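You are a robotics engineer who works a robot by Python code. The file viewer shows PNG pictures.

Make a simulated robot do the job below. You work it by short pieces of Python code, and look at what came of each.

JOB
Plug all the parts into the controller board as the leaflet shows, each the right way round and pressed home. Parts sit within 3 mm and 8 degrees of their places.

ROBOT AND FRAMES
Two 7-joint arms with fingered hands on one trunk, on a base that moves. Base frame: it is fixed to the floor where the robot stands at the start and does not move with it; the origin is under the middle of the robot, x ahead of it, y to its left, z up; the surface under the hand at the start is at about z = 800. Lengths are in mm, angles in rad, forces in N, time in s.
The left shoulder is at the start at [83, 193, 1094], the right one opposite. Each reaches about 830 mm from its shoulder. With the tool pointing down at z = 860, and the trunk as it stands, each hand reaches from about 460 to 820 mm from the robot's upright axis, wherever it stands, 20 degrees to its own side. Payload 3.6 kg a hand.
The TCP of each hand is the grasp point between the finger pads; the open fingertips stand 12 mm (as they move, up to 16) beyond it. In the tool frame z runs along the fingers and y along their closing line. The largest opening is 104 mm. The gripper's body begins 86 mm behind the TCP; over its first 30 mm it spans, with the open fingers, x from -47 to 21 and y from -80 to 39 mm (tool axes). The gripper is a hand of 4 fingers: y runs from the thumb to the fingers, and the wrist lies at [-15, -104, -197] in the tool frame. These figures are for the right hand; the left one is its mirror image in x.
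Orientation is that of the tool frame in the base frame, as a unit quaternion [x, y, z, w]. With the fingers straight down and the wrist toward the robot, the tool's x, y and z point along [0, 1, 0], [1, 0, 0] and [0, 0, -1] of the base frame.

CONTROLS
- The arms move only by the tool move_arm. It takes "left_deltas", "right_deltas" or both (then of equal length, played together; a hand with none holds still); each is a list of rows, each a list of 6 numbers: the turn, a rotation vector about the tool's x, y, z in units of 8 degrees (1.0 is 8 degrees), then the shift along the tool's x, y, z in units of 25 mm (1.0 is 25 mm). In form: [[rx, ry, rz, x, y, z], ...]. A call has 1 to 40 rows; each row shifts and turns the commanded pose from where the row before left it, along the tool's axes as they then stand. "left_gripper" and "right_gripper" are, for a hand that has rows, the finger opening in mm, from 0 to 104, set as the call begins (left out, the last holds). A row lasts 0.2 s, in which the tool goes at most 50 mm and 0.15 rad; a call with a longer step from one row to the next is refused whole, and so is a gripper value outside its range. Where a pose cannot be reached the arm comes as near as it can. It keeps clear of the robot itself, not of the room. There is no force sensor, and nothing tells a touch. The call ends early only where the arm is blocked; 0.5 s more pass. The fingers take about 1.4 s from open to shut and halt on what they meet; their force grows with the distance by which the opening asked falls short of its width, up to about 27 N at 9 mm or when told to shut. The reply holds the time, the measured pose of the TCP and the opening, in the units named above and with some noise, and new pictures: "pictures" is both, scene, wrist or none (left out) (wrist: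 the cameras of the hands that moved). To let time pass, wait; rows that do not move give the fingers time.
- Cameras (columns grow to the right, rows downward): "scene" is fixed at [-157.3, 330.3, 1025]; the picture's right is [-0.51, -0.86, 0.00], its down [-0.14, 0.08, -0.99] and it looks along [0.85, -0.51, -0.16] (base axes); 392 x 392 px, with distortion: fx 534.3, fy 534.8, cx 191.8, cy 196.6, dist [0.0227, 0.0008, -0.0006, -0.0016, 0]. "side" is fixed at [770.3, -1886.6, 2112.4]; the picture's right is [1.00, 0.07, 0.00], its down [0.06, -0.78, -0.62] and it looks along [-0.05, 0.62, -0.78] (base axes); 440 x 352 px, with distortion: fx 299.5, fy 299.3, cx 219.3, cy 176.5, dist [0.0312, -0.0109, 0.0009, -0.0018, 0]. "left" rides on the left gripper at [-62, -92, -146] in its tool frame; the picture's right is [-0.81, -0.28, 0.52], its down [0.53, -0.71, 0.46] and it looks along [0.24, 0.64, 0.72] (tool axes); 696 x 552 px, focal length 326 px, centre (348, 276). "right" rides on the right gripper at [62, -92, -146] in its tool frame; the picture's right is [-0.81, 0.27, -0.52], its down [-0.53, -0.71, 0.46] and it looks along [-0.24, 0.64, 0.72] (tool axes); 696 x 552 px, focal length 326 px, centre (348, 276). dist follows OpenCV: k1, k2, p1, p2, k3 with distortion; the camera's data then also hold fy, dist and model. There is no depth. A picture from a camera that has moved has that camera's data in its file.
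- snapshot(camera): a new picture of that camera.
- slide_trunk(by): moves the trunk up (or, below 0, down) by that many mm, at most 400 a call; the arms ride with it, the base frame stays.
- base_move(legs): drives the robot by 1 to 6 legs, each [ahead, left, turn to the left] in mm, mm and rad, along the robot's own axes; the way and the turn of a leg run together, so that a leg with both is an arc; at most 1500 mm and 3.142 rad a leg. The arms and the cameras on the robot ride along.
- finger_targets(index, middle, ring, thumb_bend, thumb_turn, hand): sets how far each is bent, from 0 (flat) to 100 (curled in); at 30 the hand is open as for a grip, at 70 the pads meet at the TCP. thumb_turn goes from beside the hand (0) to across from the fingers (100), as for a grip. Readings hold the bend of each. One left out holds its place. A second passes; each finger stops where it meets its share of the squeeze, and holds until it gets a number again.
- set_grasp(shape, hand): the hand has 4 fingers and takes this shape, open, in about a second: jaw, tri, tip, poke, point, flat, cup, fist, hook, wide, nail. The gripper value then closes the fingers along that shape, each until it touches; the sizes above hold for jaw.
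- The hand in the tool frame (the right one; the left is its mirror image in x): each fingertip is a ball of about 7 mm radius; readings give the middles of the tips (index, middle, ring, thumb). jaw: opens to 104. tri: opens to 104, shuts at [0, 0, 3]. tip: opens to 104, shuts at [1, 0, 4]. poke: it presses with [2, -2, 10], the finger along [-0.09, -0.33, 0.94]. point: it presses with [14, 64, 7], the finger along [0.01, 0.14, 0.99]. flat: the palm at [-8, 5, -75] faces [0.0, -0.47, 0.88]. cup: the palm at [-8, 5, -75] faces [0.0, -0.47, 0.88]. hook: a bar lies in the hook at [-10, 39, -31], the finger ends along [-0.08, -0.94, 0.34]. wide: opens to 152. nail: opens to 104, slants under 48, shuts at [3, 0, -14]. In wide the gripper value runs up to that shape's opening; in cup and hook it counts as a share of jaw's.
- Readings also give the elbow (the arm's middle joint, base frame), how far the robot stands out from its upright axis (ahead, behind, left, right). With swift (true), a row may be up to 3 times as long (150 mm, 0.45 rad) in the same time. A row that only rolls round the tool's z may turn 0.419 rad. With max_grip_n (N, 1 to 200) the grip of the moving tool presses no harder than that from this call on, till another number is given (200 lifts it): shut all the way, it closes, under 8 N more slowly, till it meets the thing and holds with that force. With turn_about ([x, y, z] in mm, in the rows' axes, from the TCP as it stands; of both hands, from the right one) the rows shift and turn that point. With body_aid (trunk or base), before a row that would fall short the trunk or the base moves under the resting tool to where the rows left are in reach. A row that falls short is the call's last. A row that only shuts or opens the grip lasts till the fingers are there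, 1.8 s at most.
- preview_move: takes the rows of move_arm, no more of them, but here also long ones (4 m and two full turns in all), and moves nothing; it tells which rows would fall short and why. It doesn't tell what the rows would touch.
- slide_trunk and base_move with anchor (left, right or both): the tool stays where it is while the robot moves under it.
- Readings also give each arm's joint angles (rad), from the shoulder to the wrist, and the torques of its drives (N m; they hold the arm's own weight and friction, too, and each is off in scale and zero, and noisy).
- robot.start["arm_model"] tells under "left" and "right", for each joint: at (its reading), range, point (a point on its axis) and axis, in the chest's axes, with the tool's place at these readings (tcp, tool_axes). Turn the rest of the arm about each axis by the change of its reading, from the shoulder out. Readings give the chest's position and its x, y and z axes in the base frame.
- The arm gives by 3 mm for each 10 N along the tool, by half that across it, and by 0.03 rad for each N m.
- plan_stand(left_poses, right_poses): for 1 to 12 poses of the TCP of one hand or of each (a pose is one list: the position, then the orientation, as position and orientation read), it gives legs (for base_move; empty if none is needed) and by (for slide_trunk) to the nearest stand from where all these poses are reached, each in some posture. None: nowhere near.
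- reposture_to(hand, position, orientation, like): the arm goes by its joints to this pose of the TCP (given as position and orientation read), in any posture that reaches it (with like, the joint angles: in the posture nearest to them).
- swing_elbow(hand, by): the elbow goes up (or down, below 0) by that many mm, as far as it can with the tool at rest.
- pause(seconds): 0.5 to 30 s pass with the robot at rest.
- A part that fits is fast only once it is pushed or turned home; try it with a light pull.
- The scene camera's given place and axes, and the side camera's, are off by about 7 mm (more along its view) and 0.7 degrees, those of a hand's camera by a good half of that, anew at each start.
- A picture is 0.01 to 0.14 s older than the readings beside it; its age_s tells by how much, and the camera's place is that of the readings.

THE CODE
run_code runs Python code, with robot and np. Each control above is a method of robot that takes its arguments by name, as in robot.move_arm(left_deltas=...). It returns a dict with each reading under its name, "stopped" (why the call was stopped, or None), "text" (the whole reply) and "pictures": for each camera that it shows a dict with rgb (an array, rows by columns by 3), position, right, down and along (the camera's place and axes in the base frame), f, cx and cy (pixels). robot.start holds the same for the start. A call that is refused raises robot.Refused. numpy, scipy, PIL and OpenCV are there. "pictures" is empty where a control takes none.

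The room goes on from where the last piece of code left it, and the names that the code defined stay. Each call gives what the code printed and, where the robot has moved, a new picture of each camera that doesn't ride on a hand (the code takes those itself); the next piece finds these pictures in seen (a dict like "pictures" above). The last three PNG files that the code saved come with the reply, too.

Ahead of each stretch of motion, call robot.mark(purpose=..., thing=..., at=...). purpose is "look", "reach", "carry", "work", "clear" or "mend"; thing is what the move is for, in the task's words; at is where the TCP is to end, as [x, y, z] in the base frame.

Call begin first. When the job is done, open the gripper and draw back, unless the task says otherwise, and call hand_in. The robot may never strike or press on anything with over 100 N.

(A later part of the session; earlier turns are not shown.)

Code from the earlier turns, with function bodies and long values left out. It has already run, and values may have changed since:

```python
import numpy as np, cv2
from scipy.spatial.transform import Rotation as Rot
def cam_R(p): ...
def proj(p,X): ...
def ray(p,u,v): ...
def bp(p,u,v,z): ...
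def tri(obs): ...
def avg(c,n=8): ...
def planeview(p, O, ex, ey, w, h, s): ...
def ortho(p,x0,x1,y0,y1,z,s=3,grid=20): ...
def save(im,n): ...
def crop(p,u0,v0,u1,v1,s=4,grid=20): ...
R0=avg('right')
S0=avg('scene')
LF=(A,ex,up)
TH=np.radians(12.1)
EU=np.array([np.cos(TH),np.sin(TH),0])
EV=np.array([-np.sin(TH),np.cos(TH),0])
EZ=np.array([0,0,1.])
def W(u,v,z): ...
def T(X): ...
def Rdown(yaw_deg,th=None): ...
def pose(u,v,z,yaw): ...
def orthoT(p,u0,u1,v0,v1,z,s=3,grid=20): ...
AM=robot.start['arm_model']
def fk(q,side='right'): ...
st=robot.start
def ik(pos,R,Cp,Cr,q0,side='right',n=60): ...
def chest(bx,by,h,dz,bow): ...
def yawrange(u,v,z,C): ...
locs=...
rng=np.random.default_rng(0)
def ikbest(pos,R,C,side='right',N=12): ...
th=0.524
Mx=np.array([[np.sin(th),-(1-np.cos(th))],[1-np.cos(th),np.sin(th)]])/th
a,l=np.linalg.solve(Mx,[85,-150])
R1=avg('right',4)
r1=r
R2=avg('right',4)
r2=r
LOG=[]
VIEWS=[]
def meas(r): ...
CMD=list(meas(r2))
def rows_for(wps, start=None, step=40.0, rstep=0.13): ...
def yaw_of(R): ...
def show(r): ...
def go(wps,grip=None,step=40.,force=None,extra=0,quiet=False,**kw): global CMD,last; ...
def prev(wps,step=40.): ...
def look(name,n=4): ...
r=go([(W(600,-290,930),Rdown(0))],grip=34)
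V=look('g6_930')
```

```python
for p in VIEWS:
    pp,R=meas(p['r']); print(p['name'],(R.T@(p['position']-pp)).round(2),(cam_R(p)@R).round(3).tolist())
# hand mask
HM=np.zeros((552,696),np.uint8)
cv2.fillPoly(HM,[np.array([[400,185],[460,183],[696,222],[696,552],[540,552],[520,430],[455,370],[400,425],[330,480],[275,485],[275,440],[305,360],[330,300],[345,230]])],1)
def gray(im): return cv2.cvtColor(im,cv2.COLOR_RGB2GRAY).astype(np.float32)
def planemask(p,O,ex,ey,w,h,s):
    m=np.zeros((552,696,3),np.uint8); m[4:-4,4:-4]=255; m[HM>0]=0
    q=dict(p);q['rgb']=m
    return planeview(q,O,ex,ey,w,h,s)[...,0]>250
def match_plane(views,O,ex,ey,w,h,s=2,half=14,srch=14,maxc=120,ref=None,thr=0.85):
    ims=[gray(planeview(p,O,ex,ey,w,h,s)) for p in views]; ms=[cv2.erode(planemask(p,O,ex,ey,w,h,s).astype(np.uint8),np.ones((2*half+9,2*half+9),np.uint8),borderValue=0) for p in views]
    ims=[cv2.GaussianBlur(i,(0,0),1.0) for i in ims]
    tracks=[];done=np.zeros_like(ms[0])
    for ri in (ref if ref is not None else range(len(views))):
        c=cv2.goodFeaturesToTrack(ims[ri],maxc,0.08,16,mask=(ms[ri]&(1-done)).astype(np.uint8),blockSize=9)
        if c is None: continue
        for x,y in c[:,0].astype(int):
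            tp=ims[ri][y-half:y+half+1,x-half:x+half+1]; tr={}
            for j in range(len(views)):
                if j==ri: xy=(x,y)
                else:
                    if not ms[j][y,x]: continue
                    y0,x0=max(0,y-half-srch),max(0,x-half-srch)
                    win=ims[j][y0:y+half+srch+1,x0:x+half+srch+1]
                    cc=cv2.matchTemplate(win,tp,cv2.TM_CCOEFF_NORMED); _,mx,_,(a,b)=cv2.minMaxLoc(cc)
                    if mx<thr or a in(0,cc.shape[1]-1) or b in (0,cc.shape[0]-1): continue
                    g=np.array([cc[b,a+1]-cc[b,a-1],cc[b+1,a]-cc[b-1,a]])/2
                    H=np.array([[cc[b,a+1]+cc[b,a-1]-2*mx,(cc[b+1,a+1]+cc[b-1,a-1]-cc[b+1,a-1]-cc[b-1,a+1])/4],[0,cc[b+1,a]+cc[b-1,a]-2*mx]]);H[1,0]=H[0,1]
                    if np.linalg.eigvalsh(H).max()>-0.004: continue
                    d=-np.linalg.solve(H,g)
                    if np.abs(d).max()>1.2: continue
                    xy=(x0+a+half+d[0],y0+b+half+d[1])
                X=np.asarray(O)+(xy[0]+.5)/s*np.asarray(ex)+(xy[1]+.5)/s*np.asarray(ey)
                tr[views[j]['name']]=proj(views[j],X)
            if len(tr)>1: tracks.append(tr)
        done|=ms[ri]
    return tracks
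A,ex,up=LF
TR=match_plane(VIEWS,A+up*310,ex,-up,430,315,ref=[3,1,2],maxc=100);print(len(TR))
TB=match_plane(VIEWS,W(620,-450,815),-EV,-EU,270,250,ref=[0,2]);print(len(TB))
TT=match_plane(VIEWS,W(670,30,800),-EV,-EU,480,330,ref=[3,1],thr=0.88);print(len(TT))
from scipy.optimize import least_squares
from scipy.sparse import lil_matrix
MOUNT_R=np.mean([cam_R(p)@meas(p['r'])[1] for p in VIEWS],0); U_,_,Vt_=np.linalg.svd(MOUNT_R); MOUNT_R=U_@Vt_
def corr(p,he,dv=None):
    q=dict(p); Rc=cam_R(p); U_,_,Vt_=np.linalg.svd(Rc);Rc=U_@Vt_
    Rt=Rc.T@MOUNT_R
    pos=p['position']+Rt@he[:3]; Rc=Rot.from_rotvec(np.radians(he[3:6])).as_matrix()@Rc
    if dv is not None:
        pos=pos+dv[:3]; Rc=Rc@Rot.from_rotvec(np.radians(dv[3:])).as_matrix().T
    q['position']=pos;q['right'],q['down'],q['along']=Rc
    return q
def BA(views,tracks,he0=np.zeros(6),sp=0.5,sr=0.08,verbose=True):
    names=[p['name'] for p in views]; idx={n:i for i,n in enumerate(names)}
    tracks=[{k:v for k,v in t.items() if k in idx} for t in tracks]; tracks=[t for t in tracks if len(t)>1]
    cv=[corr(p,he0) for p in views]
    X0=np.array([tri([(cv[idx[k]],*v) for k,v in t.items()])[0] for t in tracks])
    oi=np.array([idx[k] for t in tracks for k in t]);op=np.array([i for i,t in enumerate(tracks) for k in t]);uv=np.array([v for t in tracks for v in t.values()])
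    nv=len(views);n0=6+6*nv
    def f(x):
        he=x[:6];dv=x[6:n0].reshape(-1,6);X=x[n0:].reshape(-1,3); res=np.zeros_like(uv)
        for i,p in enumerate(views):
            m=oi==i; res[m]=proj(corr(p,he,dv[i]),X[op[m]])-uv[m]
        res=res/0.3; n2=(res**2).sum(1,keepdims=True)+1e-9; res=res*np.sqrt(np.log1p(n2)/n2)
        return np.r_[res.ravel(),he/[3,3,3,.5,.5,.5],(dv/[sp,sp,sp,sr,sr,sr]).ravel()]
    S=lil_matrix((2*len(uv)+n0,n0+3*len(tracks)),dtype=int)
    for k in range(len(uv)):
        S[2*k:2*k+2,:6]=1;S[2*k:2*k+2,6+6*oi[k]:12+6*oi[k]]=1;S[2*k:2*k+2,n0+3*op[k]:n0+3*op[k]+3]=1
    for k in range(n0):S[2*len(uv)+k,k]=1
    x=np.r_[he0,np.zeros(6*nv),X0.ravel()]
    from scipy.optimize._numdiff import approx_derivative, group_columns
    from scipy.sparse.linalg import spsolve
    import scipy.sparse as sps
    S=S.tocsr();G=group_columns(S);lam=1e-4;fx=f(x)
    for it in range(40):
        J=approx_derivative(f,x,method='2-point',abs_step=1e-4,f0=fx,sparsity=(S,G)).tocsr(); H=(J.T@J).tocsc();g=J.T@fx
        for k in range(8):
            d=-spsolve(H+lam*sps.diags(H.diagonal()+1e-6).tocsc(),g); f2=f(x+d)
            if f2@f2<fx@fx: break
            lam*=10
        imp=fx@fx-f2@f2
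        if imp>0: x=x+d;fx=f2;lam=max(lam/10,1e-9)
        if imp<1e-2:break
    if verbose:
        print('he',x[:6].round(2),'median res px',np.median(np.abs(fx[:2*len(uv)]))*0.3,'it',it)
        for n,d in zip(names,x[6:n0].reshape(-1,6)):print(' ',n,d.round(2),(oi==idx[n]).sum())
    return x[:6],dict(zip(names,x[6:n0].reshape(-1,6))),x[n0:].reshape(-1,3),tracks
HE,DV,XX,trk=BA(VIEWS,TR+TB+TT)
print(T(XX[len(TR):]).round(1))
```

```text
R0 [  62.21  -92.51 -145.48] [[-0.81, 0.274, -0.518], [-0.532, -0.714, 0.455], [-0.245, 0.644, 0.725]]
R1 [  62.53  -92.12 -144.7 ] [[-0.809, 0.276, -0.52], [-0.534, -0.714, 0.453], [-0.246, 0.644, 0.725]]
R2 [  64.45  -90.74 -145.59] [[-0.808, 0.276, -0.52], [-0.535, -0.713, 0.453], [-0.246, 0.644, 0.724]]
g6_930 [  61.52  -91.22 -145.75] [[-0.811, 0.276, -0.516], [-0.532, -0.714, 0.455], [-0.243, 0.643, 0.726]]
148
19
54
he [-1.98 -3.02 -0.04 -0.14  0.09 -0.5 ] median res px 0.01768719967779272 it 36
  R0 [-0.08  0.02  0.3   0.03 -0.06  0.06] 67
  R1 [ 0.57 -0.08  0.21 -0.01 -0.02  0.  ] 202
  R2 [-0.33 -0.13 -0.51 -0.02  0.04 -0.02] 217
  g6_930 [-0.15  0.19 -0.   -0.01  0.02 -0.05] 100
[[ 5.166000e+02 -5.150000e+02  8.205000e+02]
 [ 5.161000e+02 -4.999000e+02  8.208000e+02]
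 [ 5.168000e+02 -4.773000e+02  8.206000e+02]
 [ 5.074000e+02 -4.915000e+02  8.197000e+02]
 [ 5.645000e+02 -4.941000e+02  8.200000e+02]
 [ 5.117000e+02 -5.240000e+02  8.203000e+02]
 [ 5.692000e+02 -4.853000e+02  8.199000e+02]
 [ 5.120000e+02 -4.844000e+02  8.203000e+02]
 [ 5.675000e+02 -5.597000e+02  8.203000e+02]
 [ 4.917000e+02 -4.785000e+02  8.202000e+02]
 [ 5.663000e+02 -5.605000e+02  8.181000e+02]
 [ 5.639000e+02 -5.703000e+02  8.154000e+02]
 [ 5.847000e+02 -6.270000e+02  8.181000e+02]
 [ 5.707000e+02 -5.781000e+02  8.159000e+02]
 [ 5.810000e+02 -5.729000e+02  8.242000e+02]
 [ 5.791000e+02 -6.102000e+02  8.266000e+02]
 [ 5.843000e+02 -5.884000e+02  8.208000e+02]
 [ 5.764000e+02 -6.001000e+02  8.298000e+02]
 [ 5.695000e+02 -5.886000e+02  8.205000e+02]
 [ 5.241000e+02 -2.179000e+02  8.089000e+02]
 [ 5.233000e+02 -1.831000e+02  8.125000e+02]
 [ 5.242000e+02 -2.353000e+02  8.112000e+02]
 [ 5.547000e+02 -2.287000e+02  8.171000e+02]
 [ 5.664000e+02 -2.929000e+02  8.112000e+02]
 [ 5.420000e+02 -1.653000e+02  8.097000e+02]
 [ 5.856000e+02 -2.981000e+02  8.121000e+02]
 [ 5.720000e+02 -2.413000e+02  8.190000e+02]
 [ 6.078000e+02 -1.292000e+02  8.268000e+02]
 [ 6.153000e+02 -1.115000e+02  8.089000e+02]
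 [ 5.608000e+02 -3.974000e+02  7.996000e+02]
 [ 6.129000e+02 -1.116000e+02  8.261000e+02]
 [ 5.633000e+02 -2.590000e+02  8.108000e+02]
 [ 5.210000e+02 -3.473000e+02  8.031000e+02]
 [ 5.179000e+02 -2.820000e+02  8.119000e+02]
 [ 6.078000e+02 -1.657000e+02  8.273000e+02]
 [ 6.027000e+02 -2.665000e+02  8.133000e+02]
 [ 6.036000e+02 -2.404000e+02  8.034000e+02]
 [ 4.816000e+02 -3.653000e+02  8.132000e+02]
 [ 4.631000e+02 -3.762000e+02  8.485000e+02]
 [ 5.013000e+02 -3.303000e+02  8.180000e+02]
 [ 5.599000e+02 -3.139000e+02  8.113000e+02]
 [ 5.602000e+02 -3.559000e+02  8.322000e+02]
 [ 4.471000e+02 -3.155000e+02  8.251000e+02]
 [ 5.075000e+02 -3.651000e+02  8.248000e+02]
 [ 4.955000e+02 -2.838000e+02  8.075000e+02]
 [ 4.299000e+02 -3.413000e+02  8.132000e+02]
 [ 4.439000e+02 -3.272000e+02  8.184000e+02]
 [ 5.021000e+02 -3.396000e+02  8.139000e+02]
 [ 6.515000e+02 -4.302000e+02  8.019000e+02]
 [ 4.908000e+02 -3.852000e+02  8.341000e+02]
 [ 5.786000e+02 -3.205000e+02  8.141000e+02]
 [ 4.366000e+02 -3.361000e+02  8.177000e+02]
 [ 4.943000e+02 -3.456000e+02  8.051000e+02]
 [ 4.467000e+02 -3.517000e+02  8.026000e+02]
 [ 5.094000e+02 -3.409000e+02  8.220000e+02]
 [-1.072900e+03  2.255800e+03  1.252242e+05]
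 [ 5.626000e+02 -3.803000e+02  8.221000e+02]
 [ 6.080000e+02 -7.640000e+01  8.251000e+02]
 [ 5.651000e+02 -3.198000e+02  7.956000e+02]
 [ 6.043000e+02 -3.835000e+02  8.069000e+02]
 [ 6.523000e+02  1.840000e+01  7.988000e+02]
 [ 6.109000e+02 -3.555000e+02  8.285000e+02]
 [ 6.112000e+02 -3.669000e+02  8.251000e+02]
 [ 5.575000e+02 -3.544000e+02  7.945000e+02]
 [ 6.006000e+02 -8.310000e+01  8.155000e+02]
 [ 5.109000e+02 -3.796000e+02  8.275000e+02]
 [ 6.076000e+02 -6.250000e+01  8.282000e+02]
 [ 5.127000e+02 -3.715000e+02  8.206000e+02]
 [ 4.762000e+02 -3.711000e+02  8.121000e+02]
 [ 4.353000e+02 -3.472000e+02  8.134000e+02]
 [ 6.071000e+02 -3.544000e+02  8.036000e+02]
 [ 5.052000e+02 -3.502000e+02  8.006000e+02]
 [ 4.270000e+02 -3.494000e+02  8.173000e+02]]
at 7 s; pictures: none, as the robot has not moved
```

```python
def C(p): return corr(p,HE,DV.get(p['name']))
def toolpose(p):
    Rc=cam_R(p);U_,_,Vt_=np.linalg.svd(Rc);Rc=U_@Vt_;Rt=Rc.T@MOUNT_R
    return p['position']-Rt@MOUNT_P,Rt
MOUNT_P=np.array([62.2,-91.9,-145.6])
def draw(im,p,pts,u0,v0,s,col=(255,0,0),closed=True):
    q=(proj(p,pts)-[u0,v0])*s
    cv2.polylines(im,[np.round(q*16).astype(np.int32)],closed,col,1,cv2.LINE_AA,4)
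def ball(p,c,r=7):
    d=c-p['position'];d/=np.linalg.norm(d);a=np.cross(d,[0,0,1]);a/=np.linalg.norm(a);b=np.cross(d,a);t=np.linspace(0,2*np.pi,30)[:,None]
    return c+r*(np.cos(t)*a+np.sin(t)*b)
def tips(p):
    tp,Rt=toolpose(p); return [tp+Rt@np.array(p['r']['right_fingertips'][i]) for i in (0,3)]
im=crop(V,180,270,400,430,6)
for c in tips(V):
    draw(im,corr(V,HE),ball(V,c),180,270,6);draw(im,V,ball(V,c),180,270,6,(0,0,255))
save(im,'a.png')
save(orthoT(C(V),580,640,-310,-40,827,5,10),'b.png')
save(orthoT(C(V),520,620,-680,-460,826,6,10),'c.png')
```

```text
at 7 s; pictures: a.png, b.png, c.png
```

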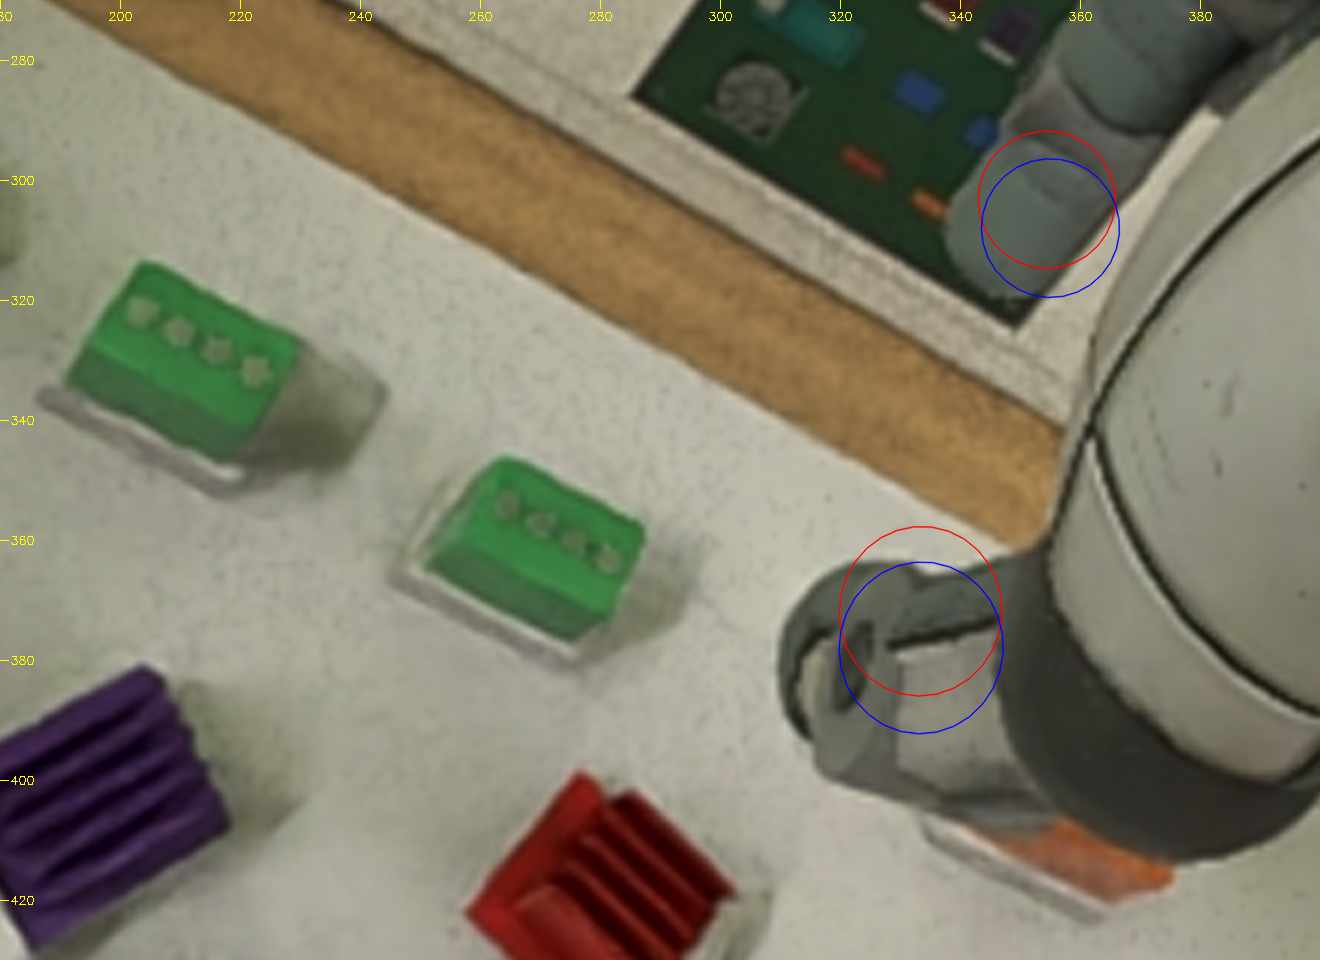

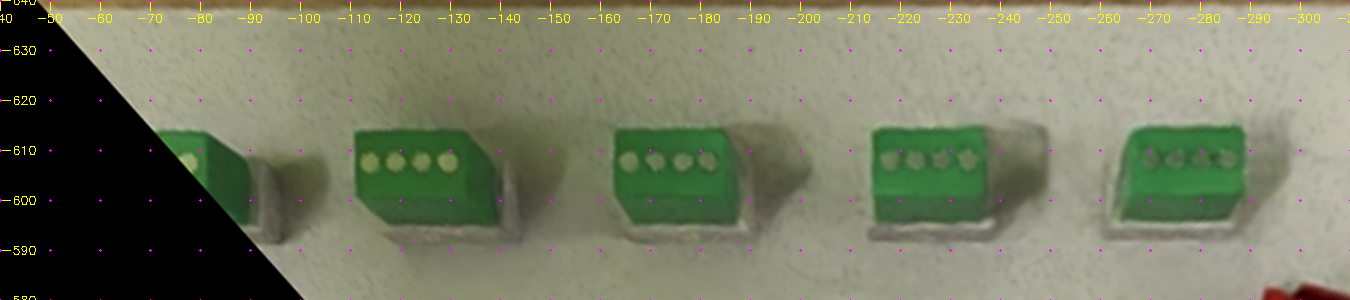

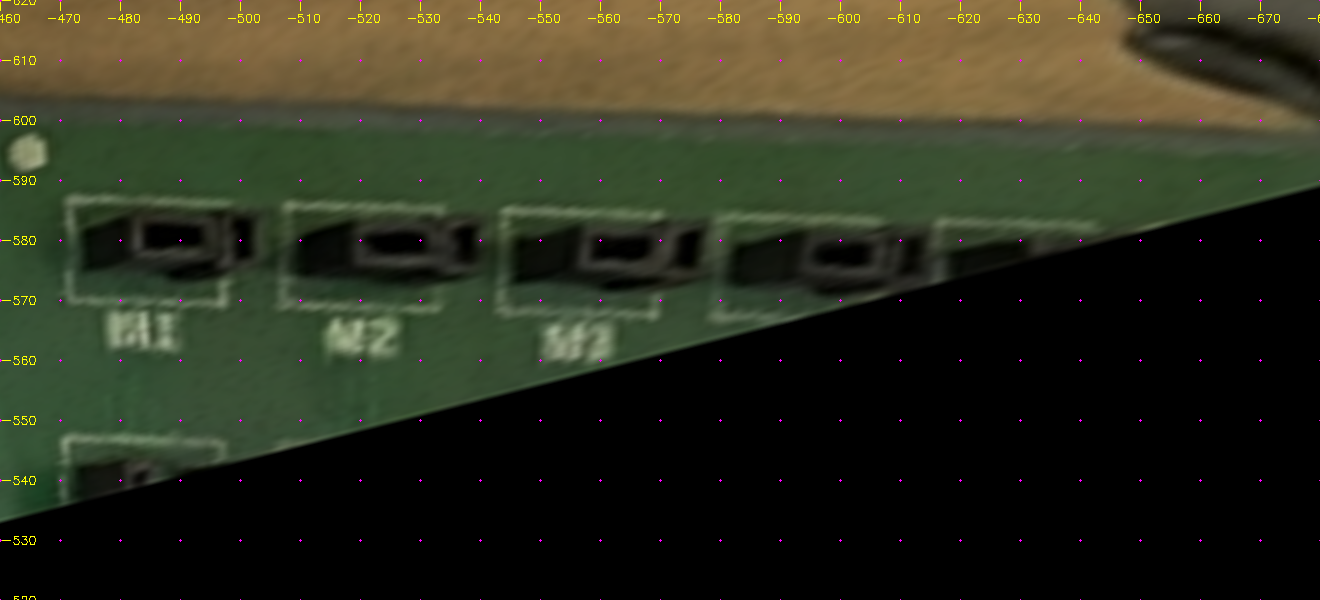

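```python
def tipcrop(p,he,i,s=10,h=28):
    c=tips(p)[i];q=corr(p,he);u,v=proj(q,c);u0,v0=int(u-h),int(v-h)
    im=crop(p,u0,v0,u0+2*h,v0+2*h,s,10); im=(255*(im/255.)**0.7).astype(np.uint8);draw(im,q,ball(q,c),u0,v0,s);return im
he2=HE.copy();he2[:3]=[-1.5,-2.4,-6.5]
save(np.vstack([np.hstack([tipcrop(p,he2,i,8) for p in (R0,R1,V)]) for i in (0,1)]),'a.png')
S1=avg('scene',8)
im=crop(S1,150,110,270,260,8)
for c in tips(V): draw(im,S1,ball(S1,c),150,110,8)
save(im,'b.png')
```

```text
at 7 s; pictures: a.png, b.png
```

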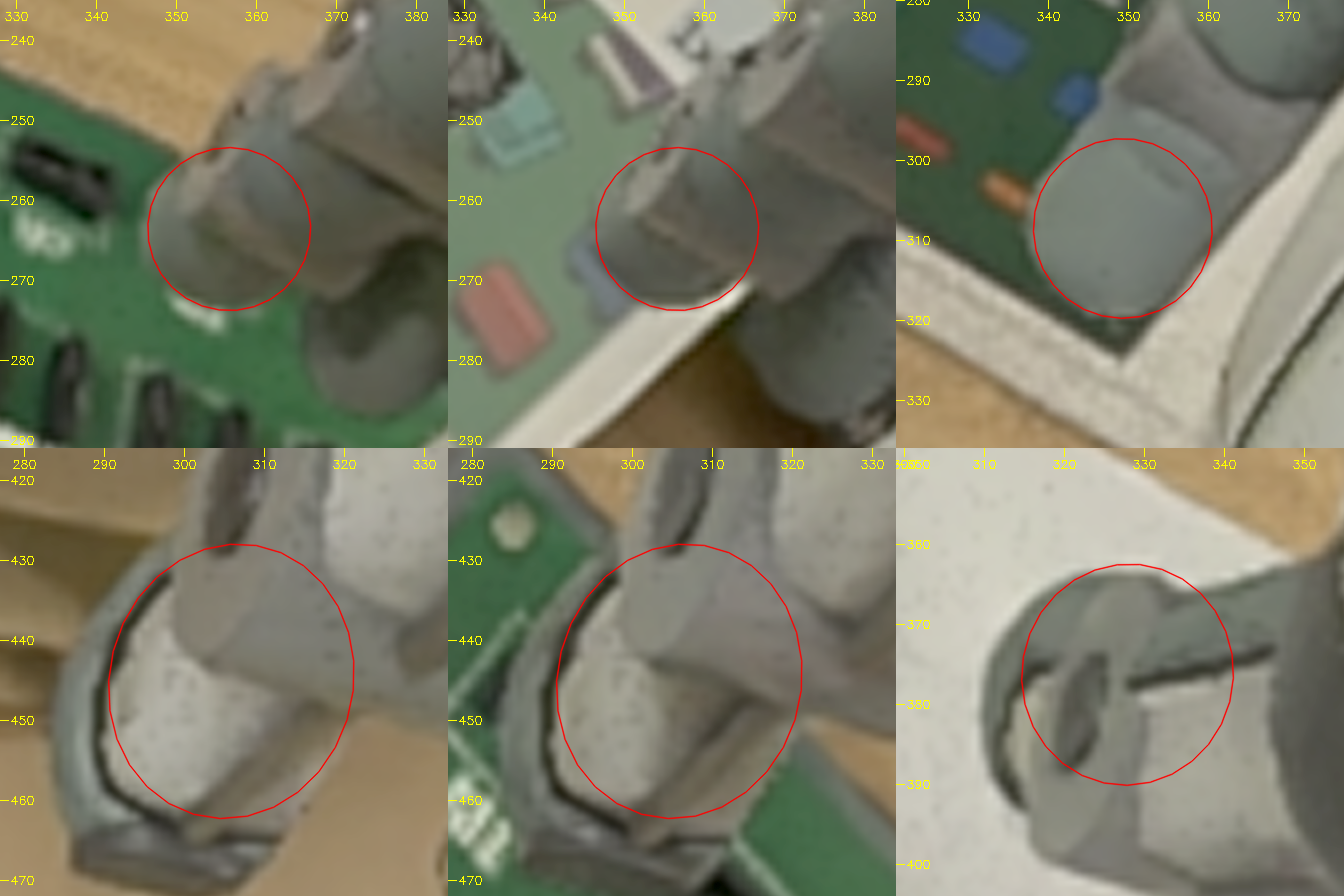

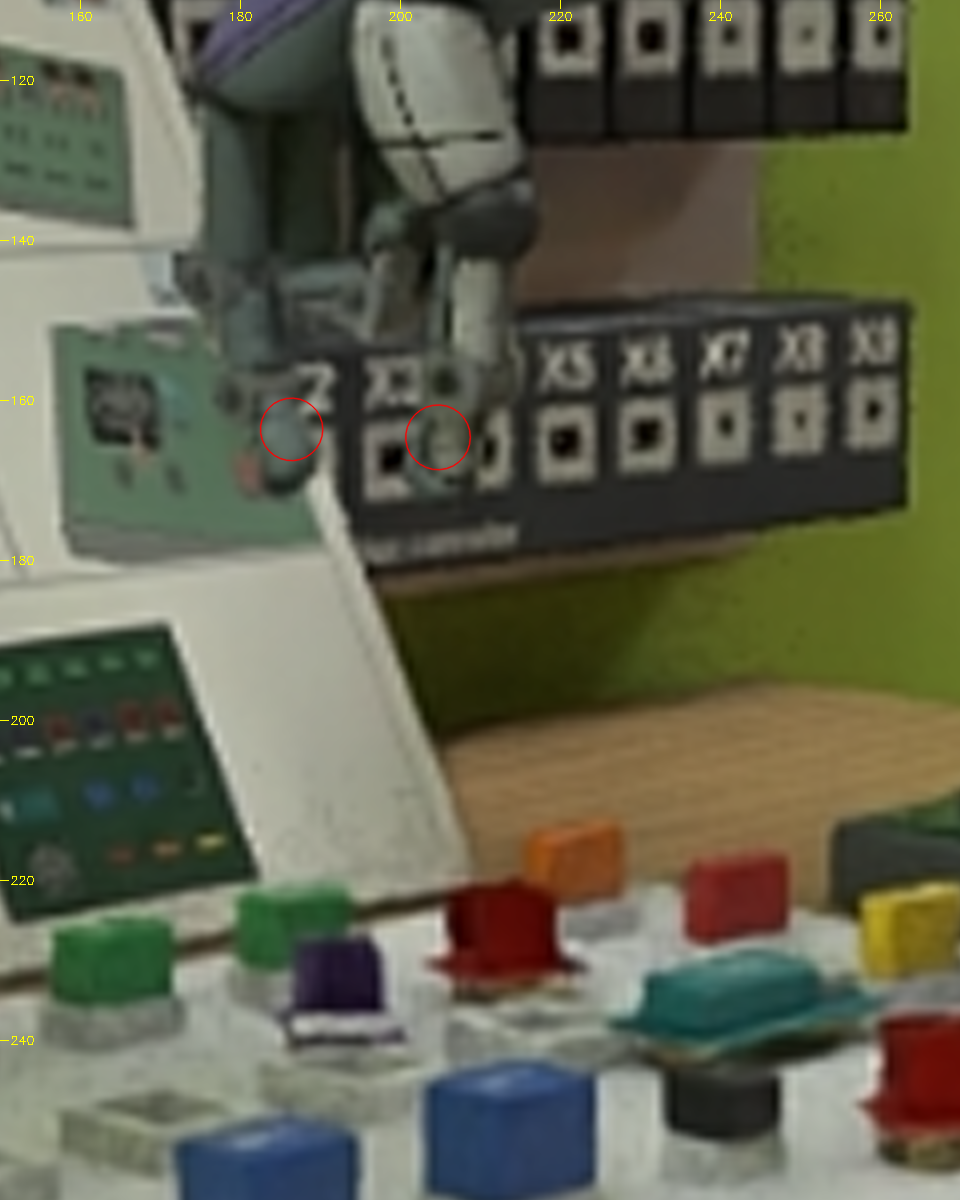

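```python
HE_a=HE.copy()
# plane of the leaflet from BA points
Xl=XX[:len(TR)];c0=np.median(Xl,0);n_=np.linalg.svd(Xl-c0)[2][2]
for k in range(3):
    d=(Xl-c0)@n_;m=np.abs(d)<max(1,3*np.median(np.abs(d)));c0=Xl[m].mean(0);n_=np.linalg.svd(Xl[m]-c0)[2][2]
print('leaflet tilt',np.degrees(np.arcsin(abs(n_[2]))),T(n_),np.std(d[m]),m.sum())
exl=np.cross(n_,EZ);exl/=np.linalg.norm(exl);exl*=np.sign(exl@ex);upl=np.cross(n_,exl);upl*=np.sign(upl[2])
A2=A-n_*((A-c0)@n_)
Ol=A2+upl*330-exl*10
S0m=dict(S0)
S2=dict(S1)
a=planeview(C(R2),Ol,exl,-upl,450,340,2);b=planeview(S1,Ol,exl,-upl,450,340,2)
ga,gb=cv2.GaussianBlur(gray(a),(0,0),2),gray(b)
obj=[];img=[]
for x,y in cv2.goodFeaturesToTrack(ga,150,0.05,25,blockSize=13)[:,0].astype(int):
    h=24;s_=30
    if min(x,y)<h+s_ or x>900-h-s_-1 or y>680-h-s_-1 or (x>720 and y<420) or y<60:continue
    cc=cv2.matchTemplate(gb[y-h-s_:y+h+s_+1,x-h-s_:x+h+s_+1],ga[y-h:y+h+1,x-h:x+h+1],cv2.TM_CCOEFF_NORMED);_,mx,_,(i,j)=cv2.minMaxLoc(cc)
    if mx<0.88:continue
    obj.append(Ol+(x+.5)/2*exl-(y+.5)/2*upl);img.append(proj(S1,Ol+(x+i-s_+.5)/2*exl-(y+j-s_+.5)/2*upl))
print(len(obj))
# tray corners
for (u,v,su,sv) in [(352.5,None,None,None)]:pass
obj=np.array(obj);img=np.array(img)
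def corrS(x):
    q=dict(S1);q['position']=S1['position']+x[:3];q['right'],q['down'],q['along']=Rot.from_rotvec(np.radians(x[3:])).as_matrix()@cam_R(S1);return q
sol=least_squares(lambda x:np.r_[((proj(corrS(x),obj)-img)/0.3).ravel(),x/[8,8,8,.7,.7,.7]],np.zeros(6),loss='soft_l1');print(sol.x.round(2),np.median(np.abs(sol.fun[:-6]))*.3)
SC=corrS(sol.x)
im=crop(S1,150,110,270,260,8)
for c in tips(V): draw(im,SC,ball(S1,c),150,110,8)
def box(c,sz,R):
    s=np.array([[1,1],[1,-1],[-1,-1],[-1,1]])*np.array(sz)/2
    return np.asarray(c)+s[:,:1]*R[0]+s[:,1:]*R[1]
for v in (-277.5,-225.8): draw(im,SC,box(W(607.5,v,827),(14,22),(EU,EV)),150,110,8)
save(im,'b.png')
```

```text
leaflet tilt 29.757861674649448 [-0.86811345 -0.00547511  0.49633563] 0.19618348404130495 147
94
[ 19.57 -11.09 -11.65  -0.59  -0.1   -0.34] 0.07556367002564457
at 7 s; pictures: b.png
```

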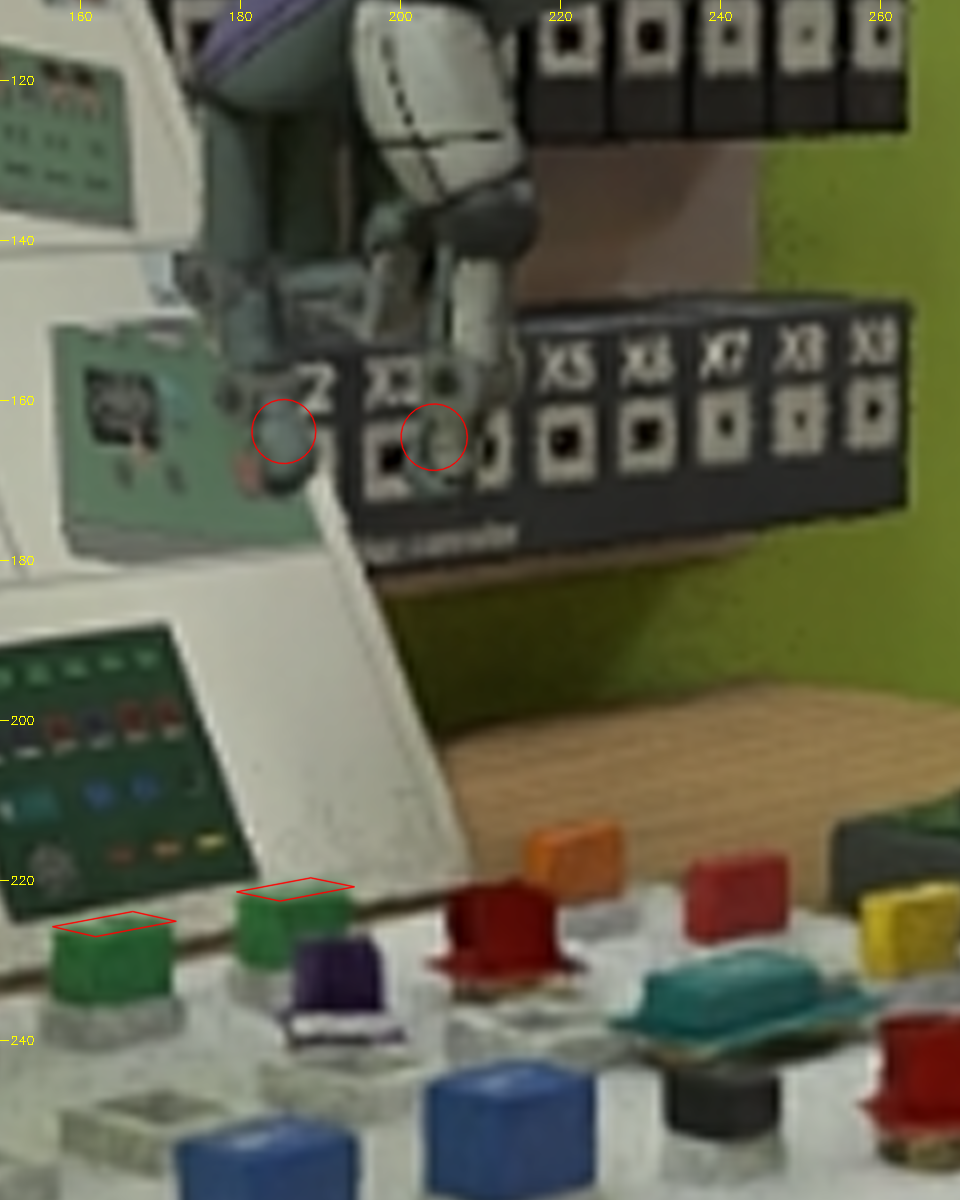

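```python
HE=HE_a.copy();HE[2]=-6.7;HE[0]=-1.8;HE[1]=-2.7
SC['position']=SC['position']+[0,0,6.7]
def tp_now():
    p=robot.snapshot(camera='right')['pictures']['right'];return toolpose(p)
def sync():
    global CMD
    p,R=tp_now();CMD=[p,R]
p,R=tp_now();print(T(p-CMD[0]).round(2),np.degrees(Rot.from_matrix(CMD[1].T@R).as_rotvec()).round(2))
sync()
robot.mark(purpose='reach',thing='green terminal block',at=W(607.5,-277.5,830).tolist())
r=go([(W(607.5,-277.5,858),Rdown(0))],grip=26,step=30)
V1=look('g6_858')
p,R=toolpose(V1);print(T(p-CMD[0]).round(2),np.degrees(Rot.from_matrix(CMD[1].T@R).as_rotvec()).round(2),r['right_fingertips'])
save(crop(V1,0,0,696,552,2,50),'r.png')
im=crop(V1,230,280,400,420,8)
draw(im,C(V1),box(W(607.5,-277.5,832.5),(14,22),(EU,EV)),230,280,8)
for c in tips(V1): draw(im,C(V1),ball(V1,c),230,280,8)
save(im,'a.png')
```

```text
[-0.45  1.43 -0.11] [ 0.01 -0.38 -0.07]
t 7.8 T [ 607.2 -278.6  857.6] yaw -0.01 | meas-cmd [-0.3 -1.1 -0.4] [-0.31 -0.2   0.01] | w 25.6 stopped None
NOTE ["right joints allow a turn about the tool's z of: [1.92, -6.283]"]
[-0.71  0.78 -1.17] [-0.25 -0.02 -0.11] [[1.0, 20.0, 3.9], [-9.2, -4.1, -47.4], [-24.7, -7.2, -55.0], [-0.2, -20.9, 2.4]]
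at 8 s; pictures: scene, side, r.png, a.png
```

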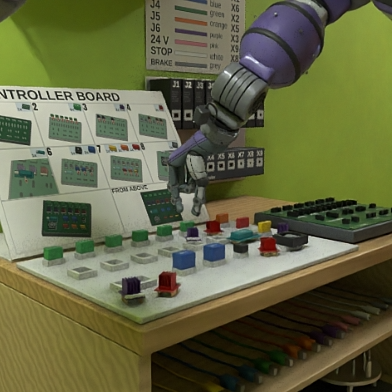

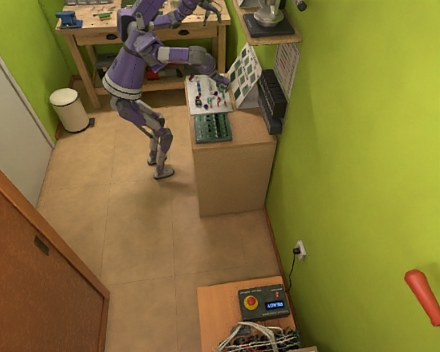

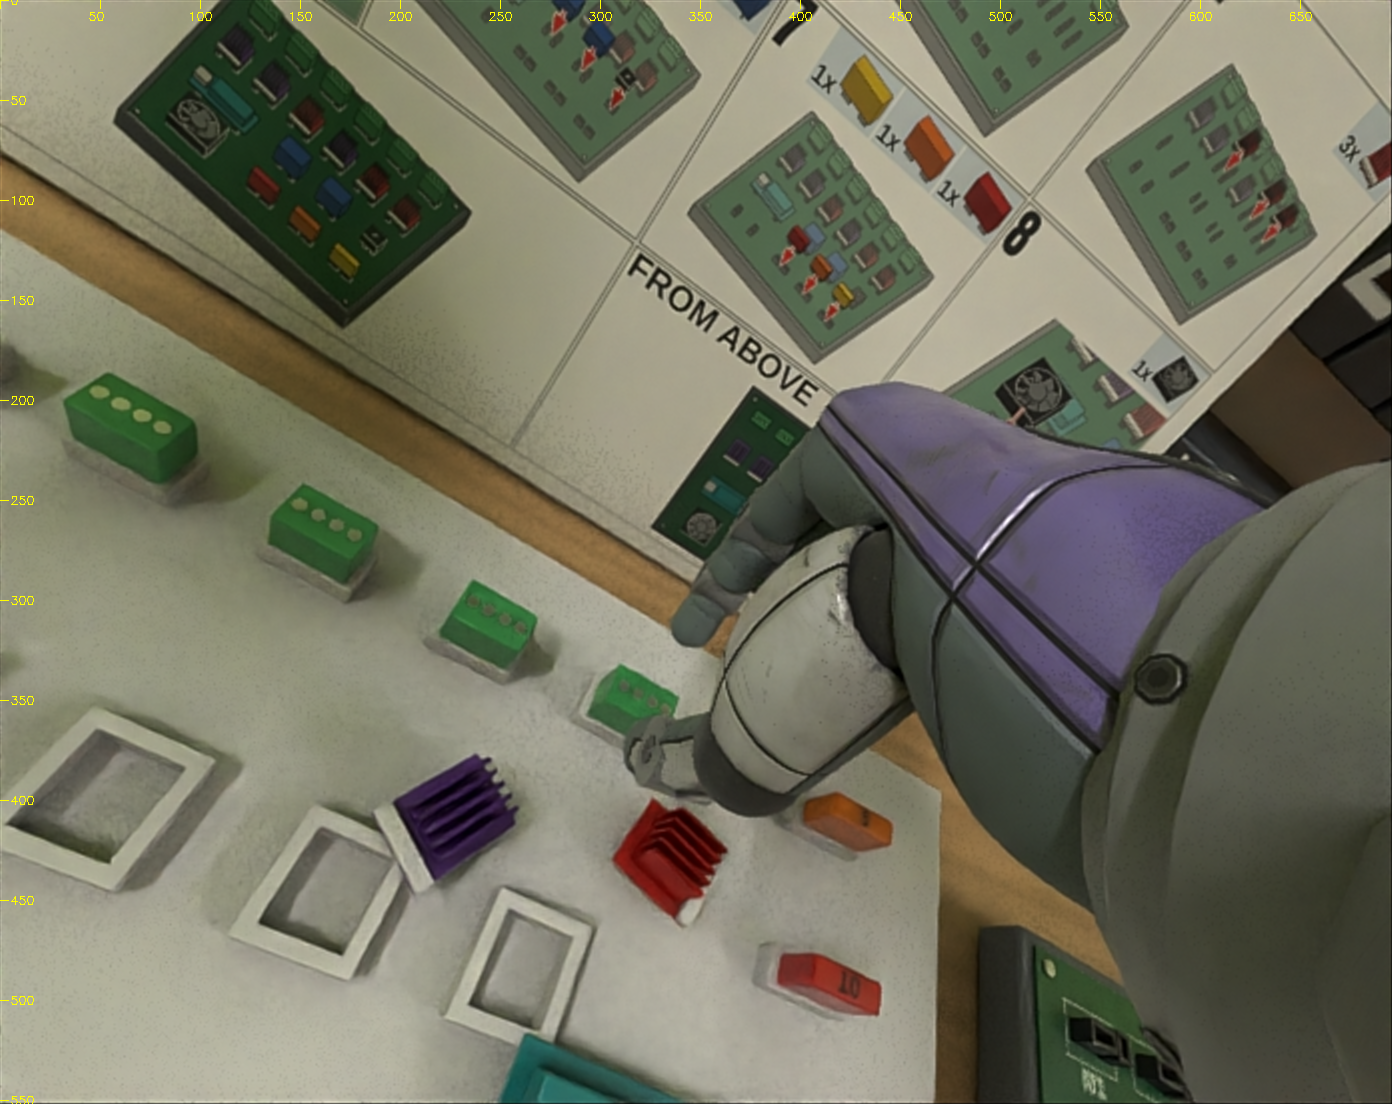

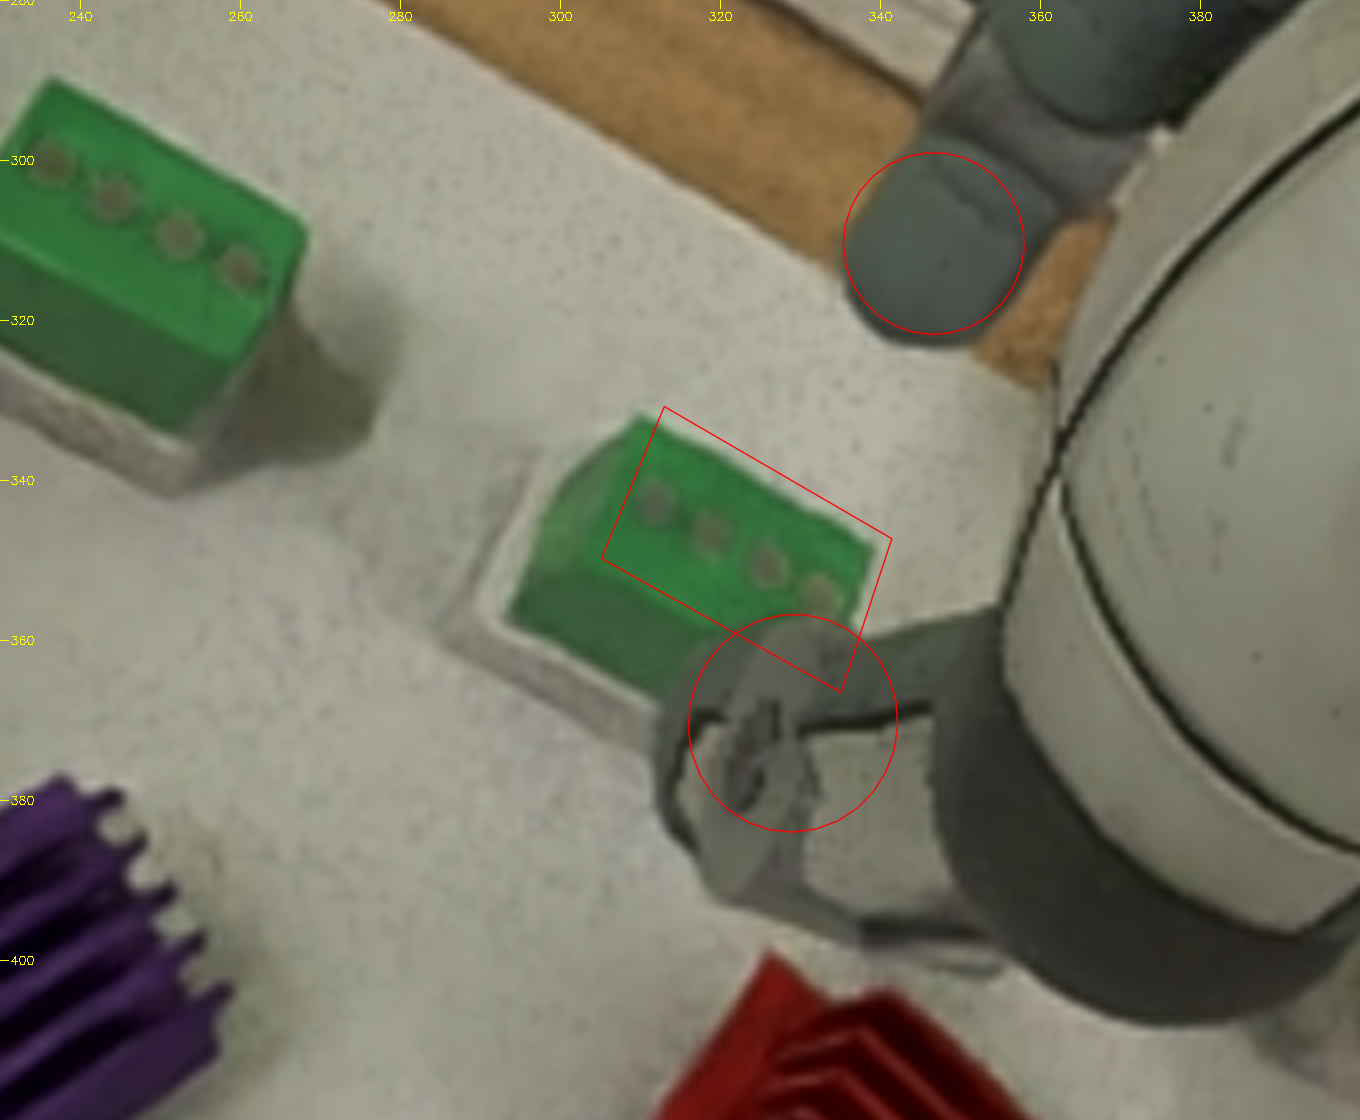

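```python
from scipy.ndimage import map_coordinates
def handmask(p,index=True):
    m=np.zeros((552,696),np.uint8);q=corr(p,HE)
    cv2.fillPoly(m,[np.array([[405,205],[418,190],[450,187],[696,225],[696,552],[560,552],[535,420],[500,390],[450,357],[410,402],[380,412],[350,402],[340,375],[352,355],[358,315],[375,285],[400,262]])],1)
    ti,tt=tips(p)
    b=proj(q,ball(q,tt,10.0));hull=cv2.convexHull(np.vstack([b,b+[2,8],[[355,358],[350,400],[380,405]]]).astype(np.float32)).astype(np.int32);cv2.fillPoly(m,[hull],1)
    if index:
        b=proj(q,ball(q,ti,8.2));hull=cv2.convexHull(np.vstack([b,[[400,210],[420,270],[372,245]]]).astype(np.float32)).astype(np.int32);cv2.fillPoly(m,[hull],1)
    return m
def boxedges(c,R,a,b,z0,z1,cam,skip=()):
    # part frame: x=a (along u at yaw 0), y=b (along v), z up
    P=lambda i,j,z: c+R@np.array([i*a/2,j*b/2,z])
    vis=lambda n,pt:(R@np.array(n,float))@(cam-pt)>0.12*np.linalg.norm(cam-pt)
    E=[]
    for n,(s,e) in (((1,0,0),((1,-1),(1,1))),((-1,0,0),((-1,-1),(-1,1))),((0,1,0),((-1,1),(1,1))),((0,-1,0),((-1,-1),(1,-1)))):
        if 'top' not in skip:E.append((P(*s,z1),P(*e,z1)))
        if vis(n,P(*s,z0)) and 'bottom' not in skip:E.append((P(*s,z0),P(*e,z0)))
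    if 'vert' not in skip:
      for i in(-1,1):
        for j in(-1,1):
            if vis((i,0,0),P(i,j,z0)) or vis((0,j,0),P(i,j,z0)):E.append((P(i,j,z0),P(i,j,z1)))
    return E
def partR(yaw,ru=0,rv=0):
    return np.stack([EU,EV,EZ],1)@Rot.from_rotvec(np.radians([ru,rv,0])).as_matrix()@Rot.from_euler('z',yaw,degrees=True).as_matrix()
def efit(cams,model,x0,sig,srch=(4,3,2,2,1.5,1.5),masks=None,verbose=True,minstr=5):
    # model(x,cam,ref)-> list of edges; ref=x used for visibility
    x=np.array(x0,float);x0=x.copy();sig=np.array(sig,float)
    ims=[cv2.GaussianBlur(q['rgb'].astype(np.float32),(0,0),0.5) for q in cams]
    for sr in srch:
        obs=[]
        for k,q in enumerate(cams):
            for ei,(P0,P1) in enumerate(model(x,q['position'])):
                a,b=proj(q,P0),proj(q,P1);Ln=np.linalg.norm(b-a)
                if Ln<3.5:continue
                t=(b-a)/Ln;n=np.array([-t[1],t[0]]);ss=np.arange(-sr-.5,sr+.51,.25)
                for f in np.linspace(1.5/Ln,1-1.5/Ln,max(1,int((Ln-3)/1.5))):
                    c=proj(q,P0+(P1-P0)*f)
                    if not(6<c[0]<q['rgb'].shape[1]-6 and 6<c[1]<q['rgb'].shape[0]-6):continue
                    if masks is not None and masks[k] is not None and masks[k][int(round(c[1])),int(round(c[0]))]:continue
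                    pts=c+ss[:,None,None]*n+np.array([-.7,0,.7])[None,:,None]*t
                    pr=np.stack([map_coordinates(ims[k][...,ch],[pts[...,1],pts[...,0]],order=1).mean(1) for ch in range(3)],1)
                    g=np.linalg.norm(pr[4:]-pr[:-4],axis=1);s2=ss[2:-2]
                    j=np.argmax(g*np.exp(-.5*(s2/(sr*1.0))**2))
                    while 0<j<len(g)-1 and max(g[j-1],g[j+1])>g[j]: j+=1 if g[j+1]>g[j-1] else -1
                    if j in(0,len(g)-1) or g[j]<minstr:continue
                    lo_,hi_=max(0,j-3),min(len(g),j+4);w=np.clip(g[lo_:hi_]-0.75*g[j],0,None);d=(w@s2[lo_:hi_])/w.sum()
                    obs.append((k,ei,f,c+d*n,n,min(1,g[j]/20)))
        if not obs: print('no edges');return x,None
        ne=[len(model(x,q['position'])) for q in cams]
        def res(y):
            E=[model(y,q['position']) for q in cams]
            if [len(e) for e in E]!=ne: E=[model(y,q['position']+(EZ*0)) if False else model(x,q['position']) for q in cams]
            out=np.zeros(len(obs))
            for k,q in enumerate(cams):
                ii=[i for i,o in enumerate(obs) if o[0]==k]
                if not ii:continue
                X=np.array([E[k][obs[i][1]][0]*(1-obs[i][2])+E[k][obs[i][1]][1]*obs[i][2] for i in ii])
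                out[ii]=((proj(q,X)-np.array([obs[i][3] for i in ii]))*np.array([obs[i][4] for i in ii])).sum(1)*np.array([obs[i][5] for i in ii])
            o=out/0.4;o=o*np.sqrt(np.log1p(o*o+1e-9)/(o*o+1e-9))
            return np.r_[o*0.6,(y-x0)/sig]
        s=least_squares(res,x,diff_step=None,x_scale=sig,max_nfev=15);x=s.x
    cov=np.linalg.inv(s.jac.T@s.jac)
    if verbose:print('fit',x.round(2),'sd',np.sqrt(np.diag(cov)).round(2),'n',len(obs),'med px %.2f'%(np.median(np.abs(s.fun[:len(obs)]))/0.6*0.4))
    return x,cov
def overlay(q,E,half=40,s=8,ctr=None,gam=0.8,E2=None):
    c=proj(q,np.mean([e[0] for e in E],0)) if ctr is None else ctr;u0,v0=int(c[0]-half),int(c[1]-half)
    im=crop(q,u0,v0,u0+2*half,v0+2*half,s,10);im=(255*(im/255.)**gam).astype(np.uint8)
    for e in E:draw(im,q,np.array(e),u0,v0,s,closed=False)
    for e in (E2 or []):draw(im,q,np.array(e),u0,v0,s,(0,255,255),closed=False)
    return im
def relocalize(new,base=None):
    global DV,ALLTR
    pass
# add V1 to the bundle
VS=VIEWS[:5]
Ol=A2+[0,0,6.7]+upl*310
TR=match_plane([corr(p,HE) for p in VS],Ol,exl,-upl,430,315,ref=[4,3,1],maxc=70,srch=8);print(len(TR))
TB=match_plane([corr(p,HE) for p in VS],W(620,-450,827),-EV,-EU,270,250,ref=[0,2],srch=8)
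he_,DV,XX,trk=BA(VS,TR+TB,HE)
```

```text
142
he [-2.6  -1.98 -0.07 -0.16  0.26 -0.39] median res px 0.017084178903060503 it 24
  R0 [-0.17 -0.1   0.4  -0.03 -0.05  0.07] 55
  R1 [ 0.44 -0.08  0.03 -0.   -0.01  0.01] 152
  R2 [-0.24 -0.11 -0.54 -0.01  0.06 -0.02] 151
  g6_930 [-0.87  0.52 -0.26 -0.02  0.07  0.01] 78
  g6_858 [ 0.84 -0.23  0.38  0.05 -0.06 -0.07] 44
at 8 s; pictures: none, as the robot has not moved
```

```python
import inspect
def BA(views,tracks,he0,sp=0.6,sr=0.08,verbose=True,hesig=(1.0,1.0,0.05,.5,.5,.5)):
    from scipy.optimize._numdiff import approx_derivative, group_columns
    from scipy.sparse.linalg import spsolve
    import scipy.sparse as sps
    names=[p['name'] for p in views]; idx={n:i for i,n in enumerate(names)}
    tracks=[{k:v for k,v in t.items() if k in idx} for t in tracks]; tracks=[t for t in tracks if len(t)>1]
    cv=[corr(p,he0) for p in views]
    X0=np.array([tri([(cv[idx[k]],*v) for k,v in t.items()])[0] for t in tracks])
    oi=np.array([idx[k] for t in tracks for k in t]);op=np.array([i for i,t in enumerate(tracks) for k in t]);uv=np.array([v for t in tracks for v in t.values()])
    nv=len(views);n0=6+6*nv
    def f(x):
        he=x[:6];dv=x[6:n0].reshape(-1,6);X=x[n0:].reshape(-1,3); res=np.zeros_like(uv)
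        for i,p in enumerate(views):
            m=oi==i; res[m]=proj(corr(p,he,dv[i]),X[op[m]])-uv[m]
        res=res/0.15; n2=(res**2).sum(1,keepdims=True)+1e-9; res=res*np.sqrt(np.log1p(n2)/n2)
        return np.r_[res.ravel(),(he-he0)/hesig,(dv/[sp,sp,sp,sr,sr,sr]).ravel()]
    S=lil_matrix((2*len(uv)+n0,n0+3*len(tracks)),dtype=int)
    for k in range(len(uv)):
        S[2*k:2*k+2,:6]=1;S[2*k:2*k+2,6+6*oi[k]:12+6*oi[k]]=1;S[2*k:2*k+2,n0+3*op[k]:n0+3*op[k]+3]=1
    for k in range(n0):S[2*len(uv)+k,k]=1
    x=np.r_[he0,np.zeros(6*nv),X0.ravel()]
    S=S.tocsr();G=group_columns(S);lam=1e-5;fx=f(x)
    for it in range(60):
        J=approx_derivative(f,x,method='2-point',abs_step=1e-4,f0=fx,sparsity=(S,G)).tocsr(); H=(J.T@J).tocsc();g=J.T@fx
        for k in range(8):
            d=-spsolve(H+lam*sps.diags(H.diagonal()+1e-6).tocsc(),g); f2=f(x+d)
            if f2@f2<fx@fx: break
            lam*=10
        imp=fx@fx-f2@f2
        if imp>0: x=x+d;fx=f2;lam=max(lam/10,1e-10)
        if imp<1e-2:break
    if verbose:
        print('he',x[:6].round(2),'median res px',np.median(np.abs(fx[:2*len(uv)]))*0.15,'it',it)
        for n,d in zip(names,x[6:n0].reshape(-1,6)):print(' ',n,d.round(2),(oi==idx[n]).sum())
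    return x[:6],dict(zip(names,x[6:n0].reshape(-1,6))),x[n0:].reshape(-1,3),tracks
HE,DV,XX,trk=BA(VS,TR+TB,HE)
print(T(XX[len(TR):]).round(1)[:10])
def gm(x,cam): # u,v,ztop,yaw,a,b,h
    return boxedges(W(x[0],x[1],x[2]),partR(x[3]),x[4],x[5],-x[6],0,cam)
GP={}
for i,v in ((6,-277),(5,-225.5),(4,-173.5),(3,-121.5)):
    vs=[R0,R1,V,V1]
    x,_=efit([C(p) for p in vs],gm,[607.5,v,832,0,14,22,14],[3,3,3,3,2,2,2],masks=[HM,HM,handmask(V),handmask(V1)],srch=(2.5,2,1.5,1.5))
    GP[i]=x
save(np.vstack([np.hstack([overlay(C(p),gm(GP[i],C(p)['position']),half=28) for p in (R0,V,V1)]) for i in (6,5)]),'a.png')
def TP(p):
    q=C(p);Rc=Rot.from_rotvec(np.radians(HE[3:])).as_matrix().T@cam_R(q);Rt=Rc.T@MOUNT_R
    return q['position']-Rt@(MOUNT_P+HE[:3]),Rt
p,R=TP(V1);print(T(p),np.degrees(Rot.from_matrix(Rdown(0).T@R).as_rotvec()))
```

```text
he [-2.18 -2.74 -6.7  -0.08  0.29 -0.49] median res px 0.014259818796154474 it 14
  R0 [-0.4  -0.15  0.54 -0.04 -0.04  0.08] 55
  R1 [0.59 0.06 0.01 0.01 0.01 0.03] 152
  R2 [-0.18 -0.17 -0.79  0.01  0.04  0.01] 151
  g6_930 [-0.89  0.54 -0.25 -0.04  0.05 -0.02] 78
  g6_858 [ 0.91 -0.22  0.52  0.05 -0.05 -0.08] 44
[[ 515.3 -514.5  826.2]
 [ 515.2 -499.1  826.4]
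 [ 515.7 -476.8  826.2]
 [ 506.3 -491.2  825.4]
 [ 564.1 -493.4  825.6]
 [ 568.2 -484.9  825.6]
 [ 511.4 -485.   826.1]
 [ 568.3 -520.7  826.2]
 [ 566.9 -559.1  825.6]
 [ 490.9 -478.3  826. ]]
fit [ 6.0723e+02 -2.7680e+02  8.3195e+02  1.1000e-01  1.3480e+01  2.2700e+01
  1.5200e+01] sd [0.14 0.09 0.28 0.49 0.14 0.17 0.3 ] n 250 med px 0.13
fit [ 6.0678e+02 -2.2495e+02  8.3231e+02  4.5000e-01  1.3520e+01  2.2800e+01
  1.5270e+01] sd [0.15 0.07 0.31 0.4  0.12 0.15 0.25] n 289 med px 0.13
fit [ 6.0639e+02 -1.7303e+02  8.3259e+02  2.0000e-01  1.3550e+01  2.2470e+01
  1.5500e+01] sd [0.16 0.1  0.32 0.38 0.12 0.12 0.25] n 336 med px 0.14
fit [ 6.0600e+02 -1.2111e+02  8.3295e+02  1.4000e-01  1.3450e+01  2.2260e+01
  1.5760e+01] sd [0.18 0.2  0.36 0.34 0.1  0.11 0.2 ] n 364 med px 0.14
[ 607.71403873 -277.15806416  857.41242146] [-0.31585263  0.02103542 -0.02359171]
at 8 s; pictures: a.png
```

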